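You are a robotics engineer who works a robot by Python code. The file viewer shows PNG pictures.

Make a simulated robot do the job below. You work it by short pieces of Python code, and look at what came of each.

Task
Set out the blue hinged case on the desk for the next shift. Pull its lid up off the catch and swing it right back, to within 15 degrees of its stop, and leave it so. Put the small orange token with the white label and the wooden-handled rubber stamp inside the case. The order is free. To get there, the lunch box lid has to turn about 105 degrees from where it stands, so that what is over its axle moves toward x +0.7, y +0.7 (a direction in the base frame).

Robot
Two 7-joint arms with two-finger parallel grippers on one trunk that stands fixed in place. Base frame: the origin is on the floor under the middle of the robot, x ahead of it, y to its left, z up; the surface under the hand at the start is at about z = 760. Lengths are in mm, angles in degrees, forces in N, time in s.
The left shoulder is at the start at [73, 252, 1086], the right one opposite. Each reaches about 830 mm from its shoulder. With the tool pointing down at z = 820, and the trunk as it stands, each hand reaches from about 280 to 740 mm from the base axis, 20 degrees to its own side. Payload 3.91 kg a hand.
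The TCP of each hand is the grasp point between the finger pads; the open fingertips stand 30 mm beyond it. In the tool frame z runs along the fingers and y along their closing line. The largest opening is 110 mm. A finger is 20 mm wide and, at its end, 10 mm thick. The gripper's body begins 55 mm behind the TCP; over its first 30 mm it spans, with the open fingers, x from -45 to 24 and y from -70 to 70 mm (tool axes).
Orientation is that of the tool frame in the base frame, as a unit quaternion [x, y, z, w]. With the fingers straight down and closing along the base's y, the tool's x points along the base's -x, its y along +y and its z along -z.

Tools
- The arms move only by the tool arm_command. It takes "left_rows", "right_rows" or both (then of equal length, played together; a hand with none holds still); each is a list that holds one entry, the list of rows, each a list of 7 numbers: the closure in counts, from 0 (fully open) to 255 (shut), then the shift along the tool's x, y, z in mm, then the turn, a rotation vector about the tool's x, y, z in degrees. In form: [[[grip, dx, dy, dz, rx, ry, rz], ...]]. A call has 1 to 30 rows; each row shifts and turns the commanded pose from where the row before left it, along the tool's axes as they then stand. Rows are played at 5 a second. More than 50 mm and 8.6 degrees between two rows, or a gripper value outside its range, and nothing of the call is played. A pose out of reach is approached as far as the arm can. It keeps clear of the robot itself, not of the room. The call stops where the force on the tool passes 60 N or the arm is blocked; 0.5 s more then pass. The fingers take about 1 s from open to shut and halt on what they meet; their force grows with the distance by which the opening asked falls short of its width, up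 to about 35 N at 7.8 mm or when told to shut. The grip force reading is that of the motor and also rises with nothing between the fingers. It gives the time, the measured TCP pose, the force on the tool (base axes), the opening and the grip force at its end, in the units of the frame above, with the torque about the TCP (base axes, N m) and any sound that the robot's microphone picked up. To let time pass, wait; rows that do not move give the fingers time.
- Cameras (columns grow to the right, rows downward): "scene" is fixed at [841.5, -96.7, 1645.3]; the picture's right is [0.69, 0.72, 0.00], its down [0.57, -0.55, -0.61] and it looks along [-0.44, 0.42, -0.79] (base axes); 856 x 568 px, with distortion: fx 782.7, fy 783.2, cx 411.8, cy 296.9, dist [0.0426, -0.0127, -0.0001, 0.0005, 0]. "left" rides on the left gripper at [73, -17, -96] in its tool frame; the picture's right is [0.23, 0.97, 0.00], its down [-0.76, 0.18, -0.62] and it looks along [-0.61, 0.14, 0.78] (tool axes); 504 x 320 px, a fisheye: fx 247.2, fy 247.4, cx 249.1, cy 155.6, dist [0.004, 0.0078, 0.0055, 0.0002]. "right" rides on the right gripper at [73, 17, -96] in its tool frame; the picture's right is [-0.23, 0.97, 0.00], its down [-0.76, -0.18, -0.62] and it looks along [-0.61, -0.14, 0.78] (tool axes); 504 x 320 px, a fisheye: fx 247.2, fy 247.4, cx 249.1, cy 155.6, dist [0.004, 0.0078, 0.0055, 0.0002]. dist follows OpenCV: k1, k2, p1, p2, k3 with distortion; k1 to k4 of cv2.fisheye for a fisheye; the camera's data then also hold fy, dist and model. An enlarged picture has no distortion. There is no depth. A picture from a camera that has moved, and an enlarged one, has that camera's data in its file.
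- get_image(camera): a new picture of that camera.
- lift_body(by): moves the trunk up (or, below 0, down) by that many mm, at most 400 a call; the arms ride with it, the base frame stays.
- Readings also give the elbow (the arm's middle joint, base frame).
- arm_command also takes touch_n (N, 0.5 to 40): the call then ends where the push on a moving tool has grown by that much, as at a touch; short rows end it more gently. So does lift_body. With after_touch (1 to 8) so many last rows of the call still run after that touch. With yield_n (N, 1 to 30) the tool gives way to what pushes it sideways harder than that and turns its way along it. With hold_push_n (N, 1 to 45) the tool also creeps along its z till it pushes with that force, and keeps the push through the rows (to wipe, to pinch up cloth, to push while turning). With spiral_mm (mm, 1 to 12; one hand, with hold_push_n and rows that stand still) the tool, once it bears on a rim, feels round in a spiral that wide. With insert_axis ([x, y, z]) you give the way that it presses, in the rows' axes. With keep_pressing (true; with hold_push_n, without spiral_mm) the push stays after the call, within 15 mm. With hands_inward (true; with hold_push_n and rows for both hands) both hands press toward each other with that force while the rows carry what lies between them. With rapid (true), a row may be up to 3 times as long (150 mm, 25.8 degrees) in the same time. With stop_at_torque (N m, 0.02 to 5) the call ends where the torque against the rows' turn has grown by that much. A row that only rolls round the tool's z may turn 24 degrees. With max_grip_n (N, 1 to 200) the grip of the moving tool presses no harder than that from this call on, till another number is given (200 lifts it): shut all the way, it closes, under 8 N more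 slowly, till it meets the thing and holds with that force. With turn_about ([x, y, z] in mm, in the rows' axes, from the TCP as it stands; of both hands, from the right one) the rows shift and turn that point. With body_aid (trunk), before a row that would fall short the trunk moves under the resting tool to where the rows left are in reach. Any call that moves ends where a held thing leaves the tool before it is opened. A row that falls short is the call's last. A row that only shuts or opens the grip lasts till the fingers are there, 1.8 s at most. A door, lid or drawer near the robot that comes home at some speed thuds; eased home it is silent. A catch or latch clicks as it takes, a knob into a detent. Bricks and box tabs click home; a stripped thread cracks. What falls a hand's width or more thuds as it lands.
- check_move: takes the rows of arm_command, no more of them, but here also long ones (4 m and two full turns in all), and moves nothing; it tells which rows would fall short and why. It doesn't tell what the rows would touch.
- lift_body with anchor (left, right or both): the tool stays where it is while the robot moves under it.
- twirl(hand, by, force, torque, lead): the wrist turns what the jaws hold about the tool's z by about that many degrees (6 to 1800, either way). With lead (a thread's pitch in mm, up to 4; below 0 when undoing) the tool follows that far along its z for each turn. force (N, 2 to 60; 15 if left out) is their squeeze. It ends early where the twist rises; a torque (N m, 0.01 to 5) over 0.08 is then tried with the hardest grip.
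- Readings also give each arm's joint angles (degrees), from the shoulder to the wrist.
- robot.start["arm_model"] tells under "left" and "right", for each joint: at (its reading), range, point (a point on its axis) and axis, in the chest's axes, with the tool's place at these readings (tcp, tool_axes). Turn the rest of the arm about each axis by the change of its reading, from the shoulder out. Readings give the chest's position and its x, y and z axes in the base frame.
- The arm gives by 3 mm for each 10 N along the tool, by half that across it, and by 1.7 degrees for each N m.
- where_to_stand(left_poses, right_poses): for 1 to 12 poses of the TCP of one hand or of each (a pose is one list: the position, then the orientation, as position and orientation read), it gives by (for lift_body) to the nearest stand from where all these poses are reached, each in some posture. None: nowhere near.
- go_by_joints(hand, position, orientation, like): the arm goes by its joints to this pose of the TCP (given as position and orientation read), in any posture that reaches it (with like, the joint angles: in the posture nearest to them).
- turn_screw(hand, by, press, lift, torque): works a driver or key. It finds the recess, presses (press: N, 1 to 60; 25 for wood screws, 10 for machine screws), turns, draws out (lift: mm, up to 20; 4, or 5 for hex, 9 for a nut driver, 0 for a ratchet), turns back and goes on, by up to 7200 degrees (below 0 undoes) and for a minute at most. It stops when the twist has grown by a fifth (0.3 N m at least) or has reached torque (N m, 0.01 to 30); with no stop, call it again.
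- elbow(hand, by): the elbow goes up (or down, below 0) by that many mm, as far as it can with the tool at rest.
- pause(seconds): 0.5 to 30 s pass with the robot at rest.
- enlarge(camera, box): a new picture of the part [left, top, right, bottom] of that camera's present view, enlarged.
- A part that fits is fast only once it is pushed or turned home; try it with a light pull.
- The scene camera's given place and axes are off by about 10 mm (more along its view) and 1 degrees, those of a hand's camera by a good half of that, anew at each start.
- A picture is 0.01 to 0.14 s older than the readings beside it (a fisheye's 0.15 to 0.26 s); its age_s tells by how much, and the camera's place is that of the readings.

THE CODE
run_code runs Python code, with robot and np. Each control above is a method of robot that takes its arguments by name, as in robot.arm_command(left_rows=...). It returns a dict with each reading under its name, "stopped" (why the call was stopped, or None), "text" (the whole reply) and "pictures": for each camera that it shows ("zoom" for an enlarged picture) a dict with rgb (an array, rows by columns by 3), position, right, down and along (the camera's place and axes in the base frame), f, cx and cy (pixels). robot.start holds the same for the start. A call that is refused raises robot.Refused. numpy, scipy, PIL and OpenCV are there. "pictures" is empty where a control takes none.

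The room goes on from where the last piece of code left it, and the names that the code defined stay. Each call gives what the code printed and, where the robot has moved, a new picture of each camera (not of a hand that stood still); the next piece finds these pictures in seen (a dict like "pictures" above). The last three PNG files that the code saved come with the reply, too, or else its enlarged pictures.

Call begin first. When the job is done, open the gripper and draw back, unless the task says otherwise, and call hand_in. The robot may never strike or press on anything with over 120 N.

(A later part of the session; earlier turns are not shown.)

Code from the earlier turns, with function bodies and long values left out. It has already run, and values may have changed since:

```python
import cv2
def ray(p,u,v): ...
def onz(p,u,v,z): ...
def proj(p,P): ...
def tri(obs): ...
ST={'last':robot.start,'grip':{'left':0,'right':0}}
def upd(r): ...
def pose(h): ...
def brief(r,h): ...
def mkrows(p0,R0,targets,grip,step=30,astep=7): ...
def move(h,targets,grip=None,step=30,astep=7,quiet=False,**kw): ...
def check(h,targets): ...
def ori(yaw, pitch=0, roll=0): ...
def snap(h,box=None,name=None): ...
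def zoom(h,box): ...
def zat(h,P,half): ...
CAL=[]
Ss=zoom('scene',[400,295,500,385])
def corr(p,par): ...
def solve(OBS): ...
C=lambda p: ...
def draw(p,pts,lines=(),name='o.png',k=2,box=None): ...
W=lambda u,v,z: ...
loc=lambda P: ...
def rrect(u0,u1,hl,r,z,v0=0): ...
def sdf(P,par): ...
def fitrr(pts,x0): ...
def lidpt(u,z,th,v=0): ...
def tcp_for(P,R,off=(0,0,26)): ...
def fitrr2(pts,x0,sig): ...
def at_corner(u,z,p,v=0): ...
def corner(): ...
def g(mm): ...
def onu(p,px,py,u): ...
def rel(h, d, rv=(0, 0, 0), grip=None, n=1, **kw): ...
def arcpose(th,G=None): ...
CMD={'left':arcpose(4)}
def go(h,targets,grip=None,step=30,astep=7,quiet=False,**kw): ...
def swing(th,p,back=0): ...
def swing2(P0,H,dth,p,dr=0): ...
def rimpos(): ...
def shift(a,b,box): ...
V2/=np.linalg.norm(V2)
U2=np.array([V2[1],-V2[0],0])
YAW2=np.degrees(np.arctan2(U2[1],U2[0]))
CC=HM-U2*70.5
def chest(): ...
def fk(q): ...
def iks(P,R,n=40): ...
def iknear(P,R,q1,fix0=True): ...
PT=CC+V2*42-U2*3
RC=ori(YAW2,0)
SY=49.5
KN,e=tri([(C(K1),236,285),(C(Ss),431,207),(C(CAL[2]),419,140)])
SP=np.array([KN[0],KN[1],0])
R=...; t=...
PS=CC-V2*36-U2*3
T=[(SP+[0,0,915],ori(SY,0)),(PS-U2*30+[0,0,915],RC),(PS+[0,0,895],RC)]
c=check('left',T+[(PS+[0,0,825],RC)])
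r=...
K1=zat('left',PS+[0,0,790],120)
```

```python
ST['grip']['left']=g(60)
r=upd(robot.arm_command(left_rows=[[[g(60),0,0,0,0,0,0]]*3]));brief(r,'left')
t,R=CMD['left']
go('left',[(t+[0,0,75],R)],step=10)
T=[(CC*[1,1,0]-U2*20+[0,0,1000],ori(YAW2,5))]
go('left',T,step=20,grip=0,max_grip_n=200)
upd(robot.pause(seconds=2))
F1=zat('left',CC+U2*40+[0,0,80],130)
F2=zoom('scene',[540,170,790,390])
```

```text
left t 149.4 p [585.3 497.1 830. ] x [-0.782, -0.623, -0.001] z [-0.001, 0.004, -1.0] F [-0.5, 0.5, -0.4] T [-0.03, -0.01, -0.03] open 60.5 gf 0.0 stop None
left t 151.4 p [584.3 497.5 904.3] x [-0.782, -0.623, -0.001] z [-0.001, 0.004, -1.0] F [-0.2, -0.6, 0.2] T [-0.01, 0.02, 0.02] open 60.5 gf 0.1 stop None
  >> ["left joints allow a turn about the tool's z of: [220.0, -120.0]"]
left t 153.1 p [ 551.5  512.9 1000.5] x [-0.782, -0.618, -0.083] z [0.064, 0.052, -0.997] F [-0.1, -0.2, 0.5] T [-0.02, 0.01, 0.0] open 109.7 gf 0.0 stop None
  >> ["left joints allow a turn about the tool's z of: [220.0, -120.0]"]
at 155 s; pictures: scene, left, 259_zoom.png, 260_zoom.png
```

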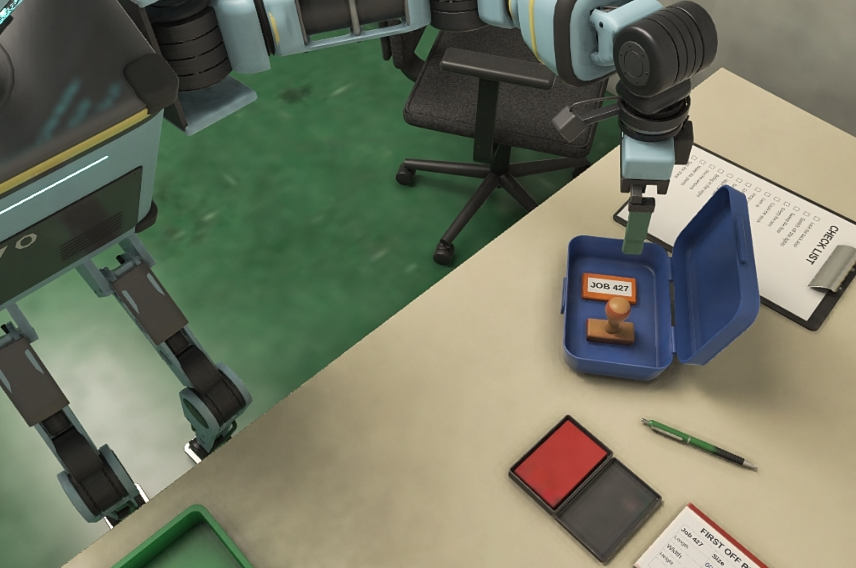

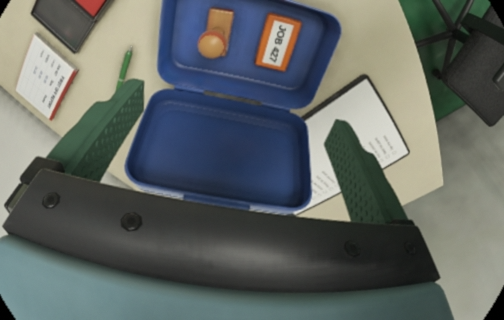

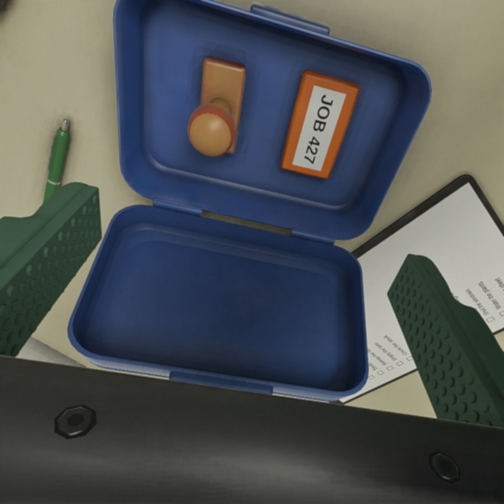

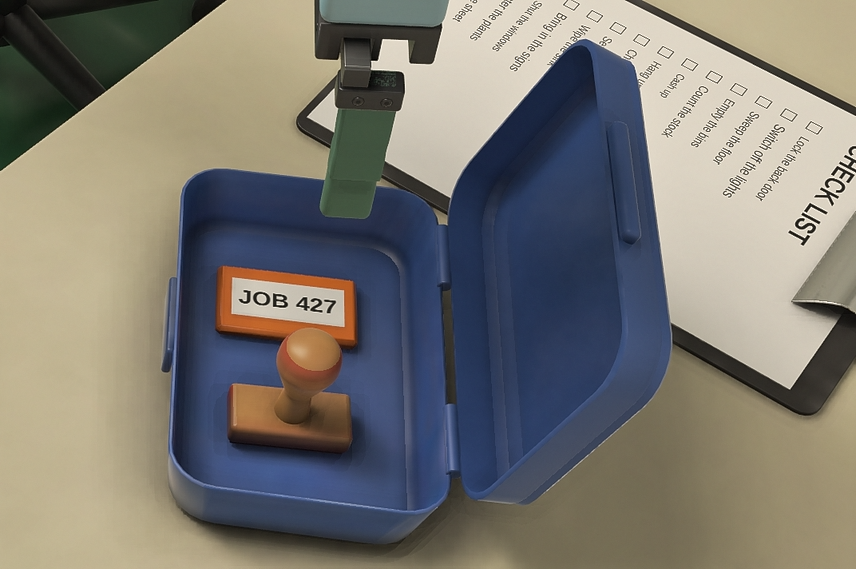

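```python
ha,_=tri([(C(F1),153,202),(C(F2),454,473)]);hb,_=tri([(C(F1),334,241),(C(F2),443,226)])
ta,_=tri([(C(F1),169,376),(C(F2),631,240)]);tb,_=tri([(C(F1),274,391),(C(F2),617,122)])
d=(ta+tb)/2-(ha+hb)/2
print('lid angle',np.degrees(np.arctan2(d[2],-d@U2))-np.degrees(np.arctan2(6,142)))
T=[(np.array([420,400,1040.]),ori(15,0))]
c=check('left',T)
if 'every row' in c['text']: go('left',T,step=20)
upd(robot.pause(seconds=5))
F3=zoom('scene',[540,170,790,390])
ga=lambda p:cv2.cvtColor(p['rgb'],cv2.COLOR_RGB2GRAY).astype(np.float32)
print('lid shift px',shift(ga(F2),ga(F3),(570,100,690,400)),'stamp',shift(ga(F2),ga(F3),(220,320,360,460)))
```

```text
lid angle 105.86465533058266
every row is in reach
left t 157.3 p [ 420.7  399.7 1039.6] x [-0.965, -0.264, 0.0] z [0.0, -0.002, -1.0] F [0.4, 0.0, 0.2] T [0.0, 0.02, -0.01] open 109.7 gf 0.1 stop None
  >> ["left joints allow a turn about the tool's z of: [230.0, -110.0]"]
lid shift px (0, 0, 0.991) stamp (0, 0, 0.981)
at 162 s; pictures: scene, left, 265_zoom.png
```

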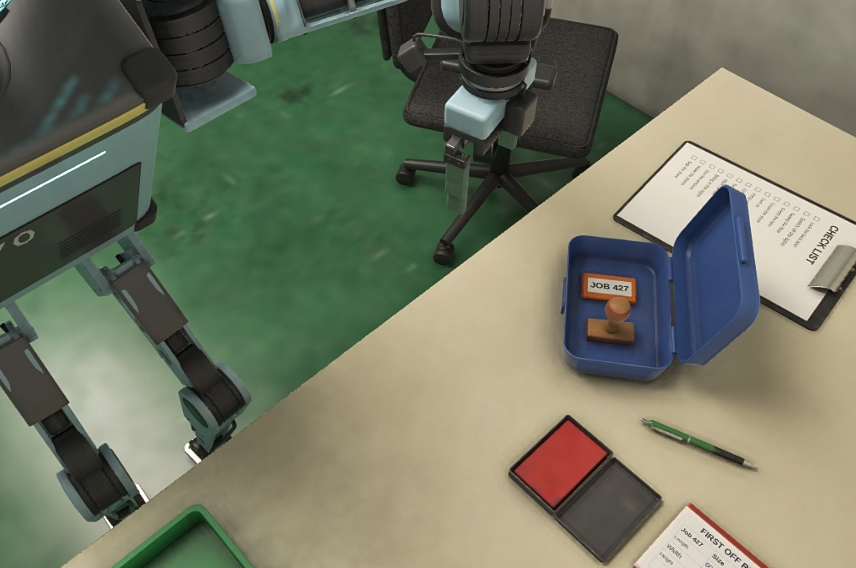

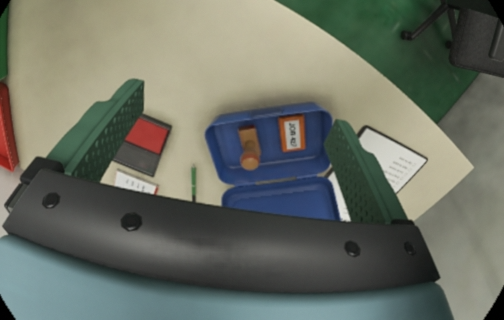

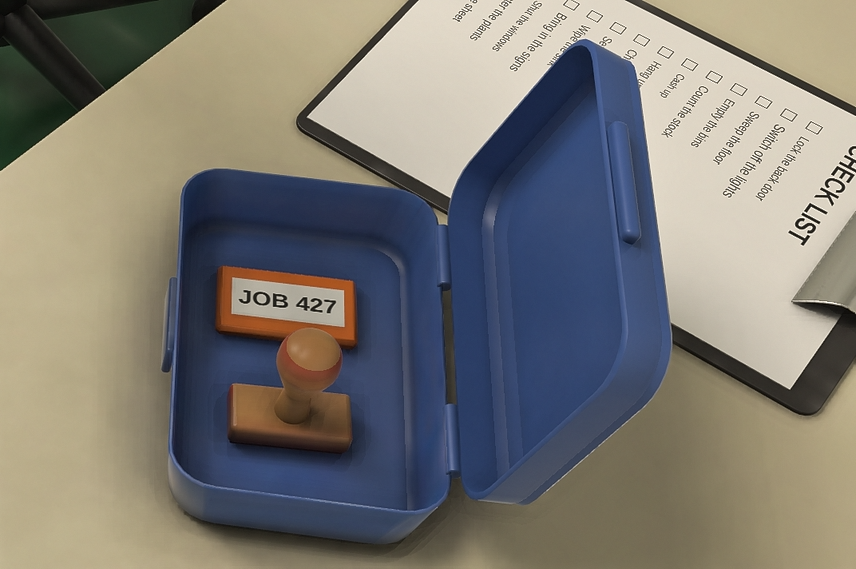

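Request:
hand_in()

```text
Handed in.
```

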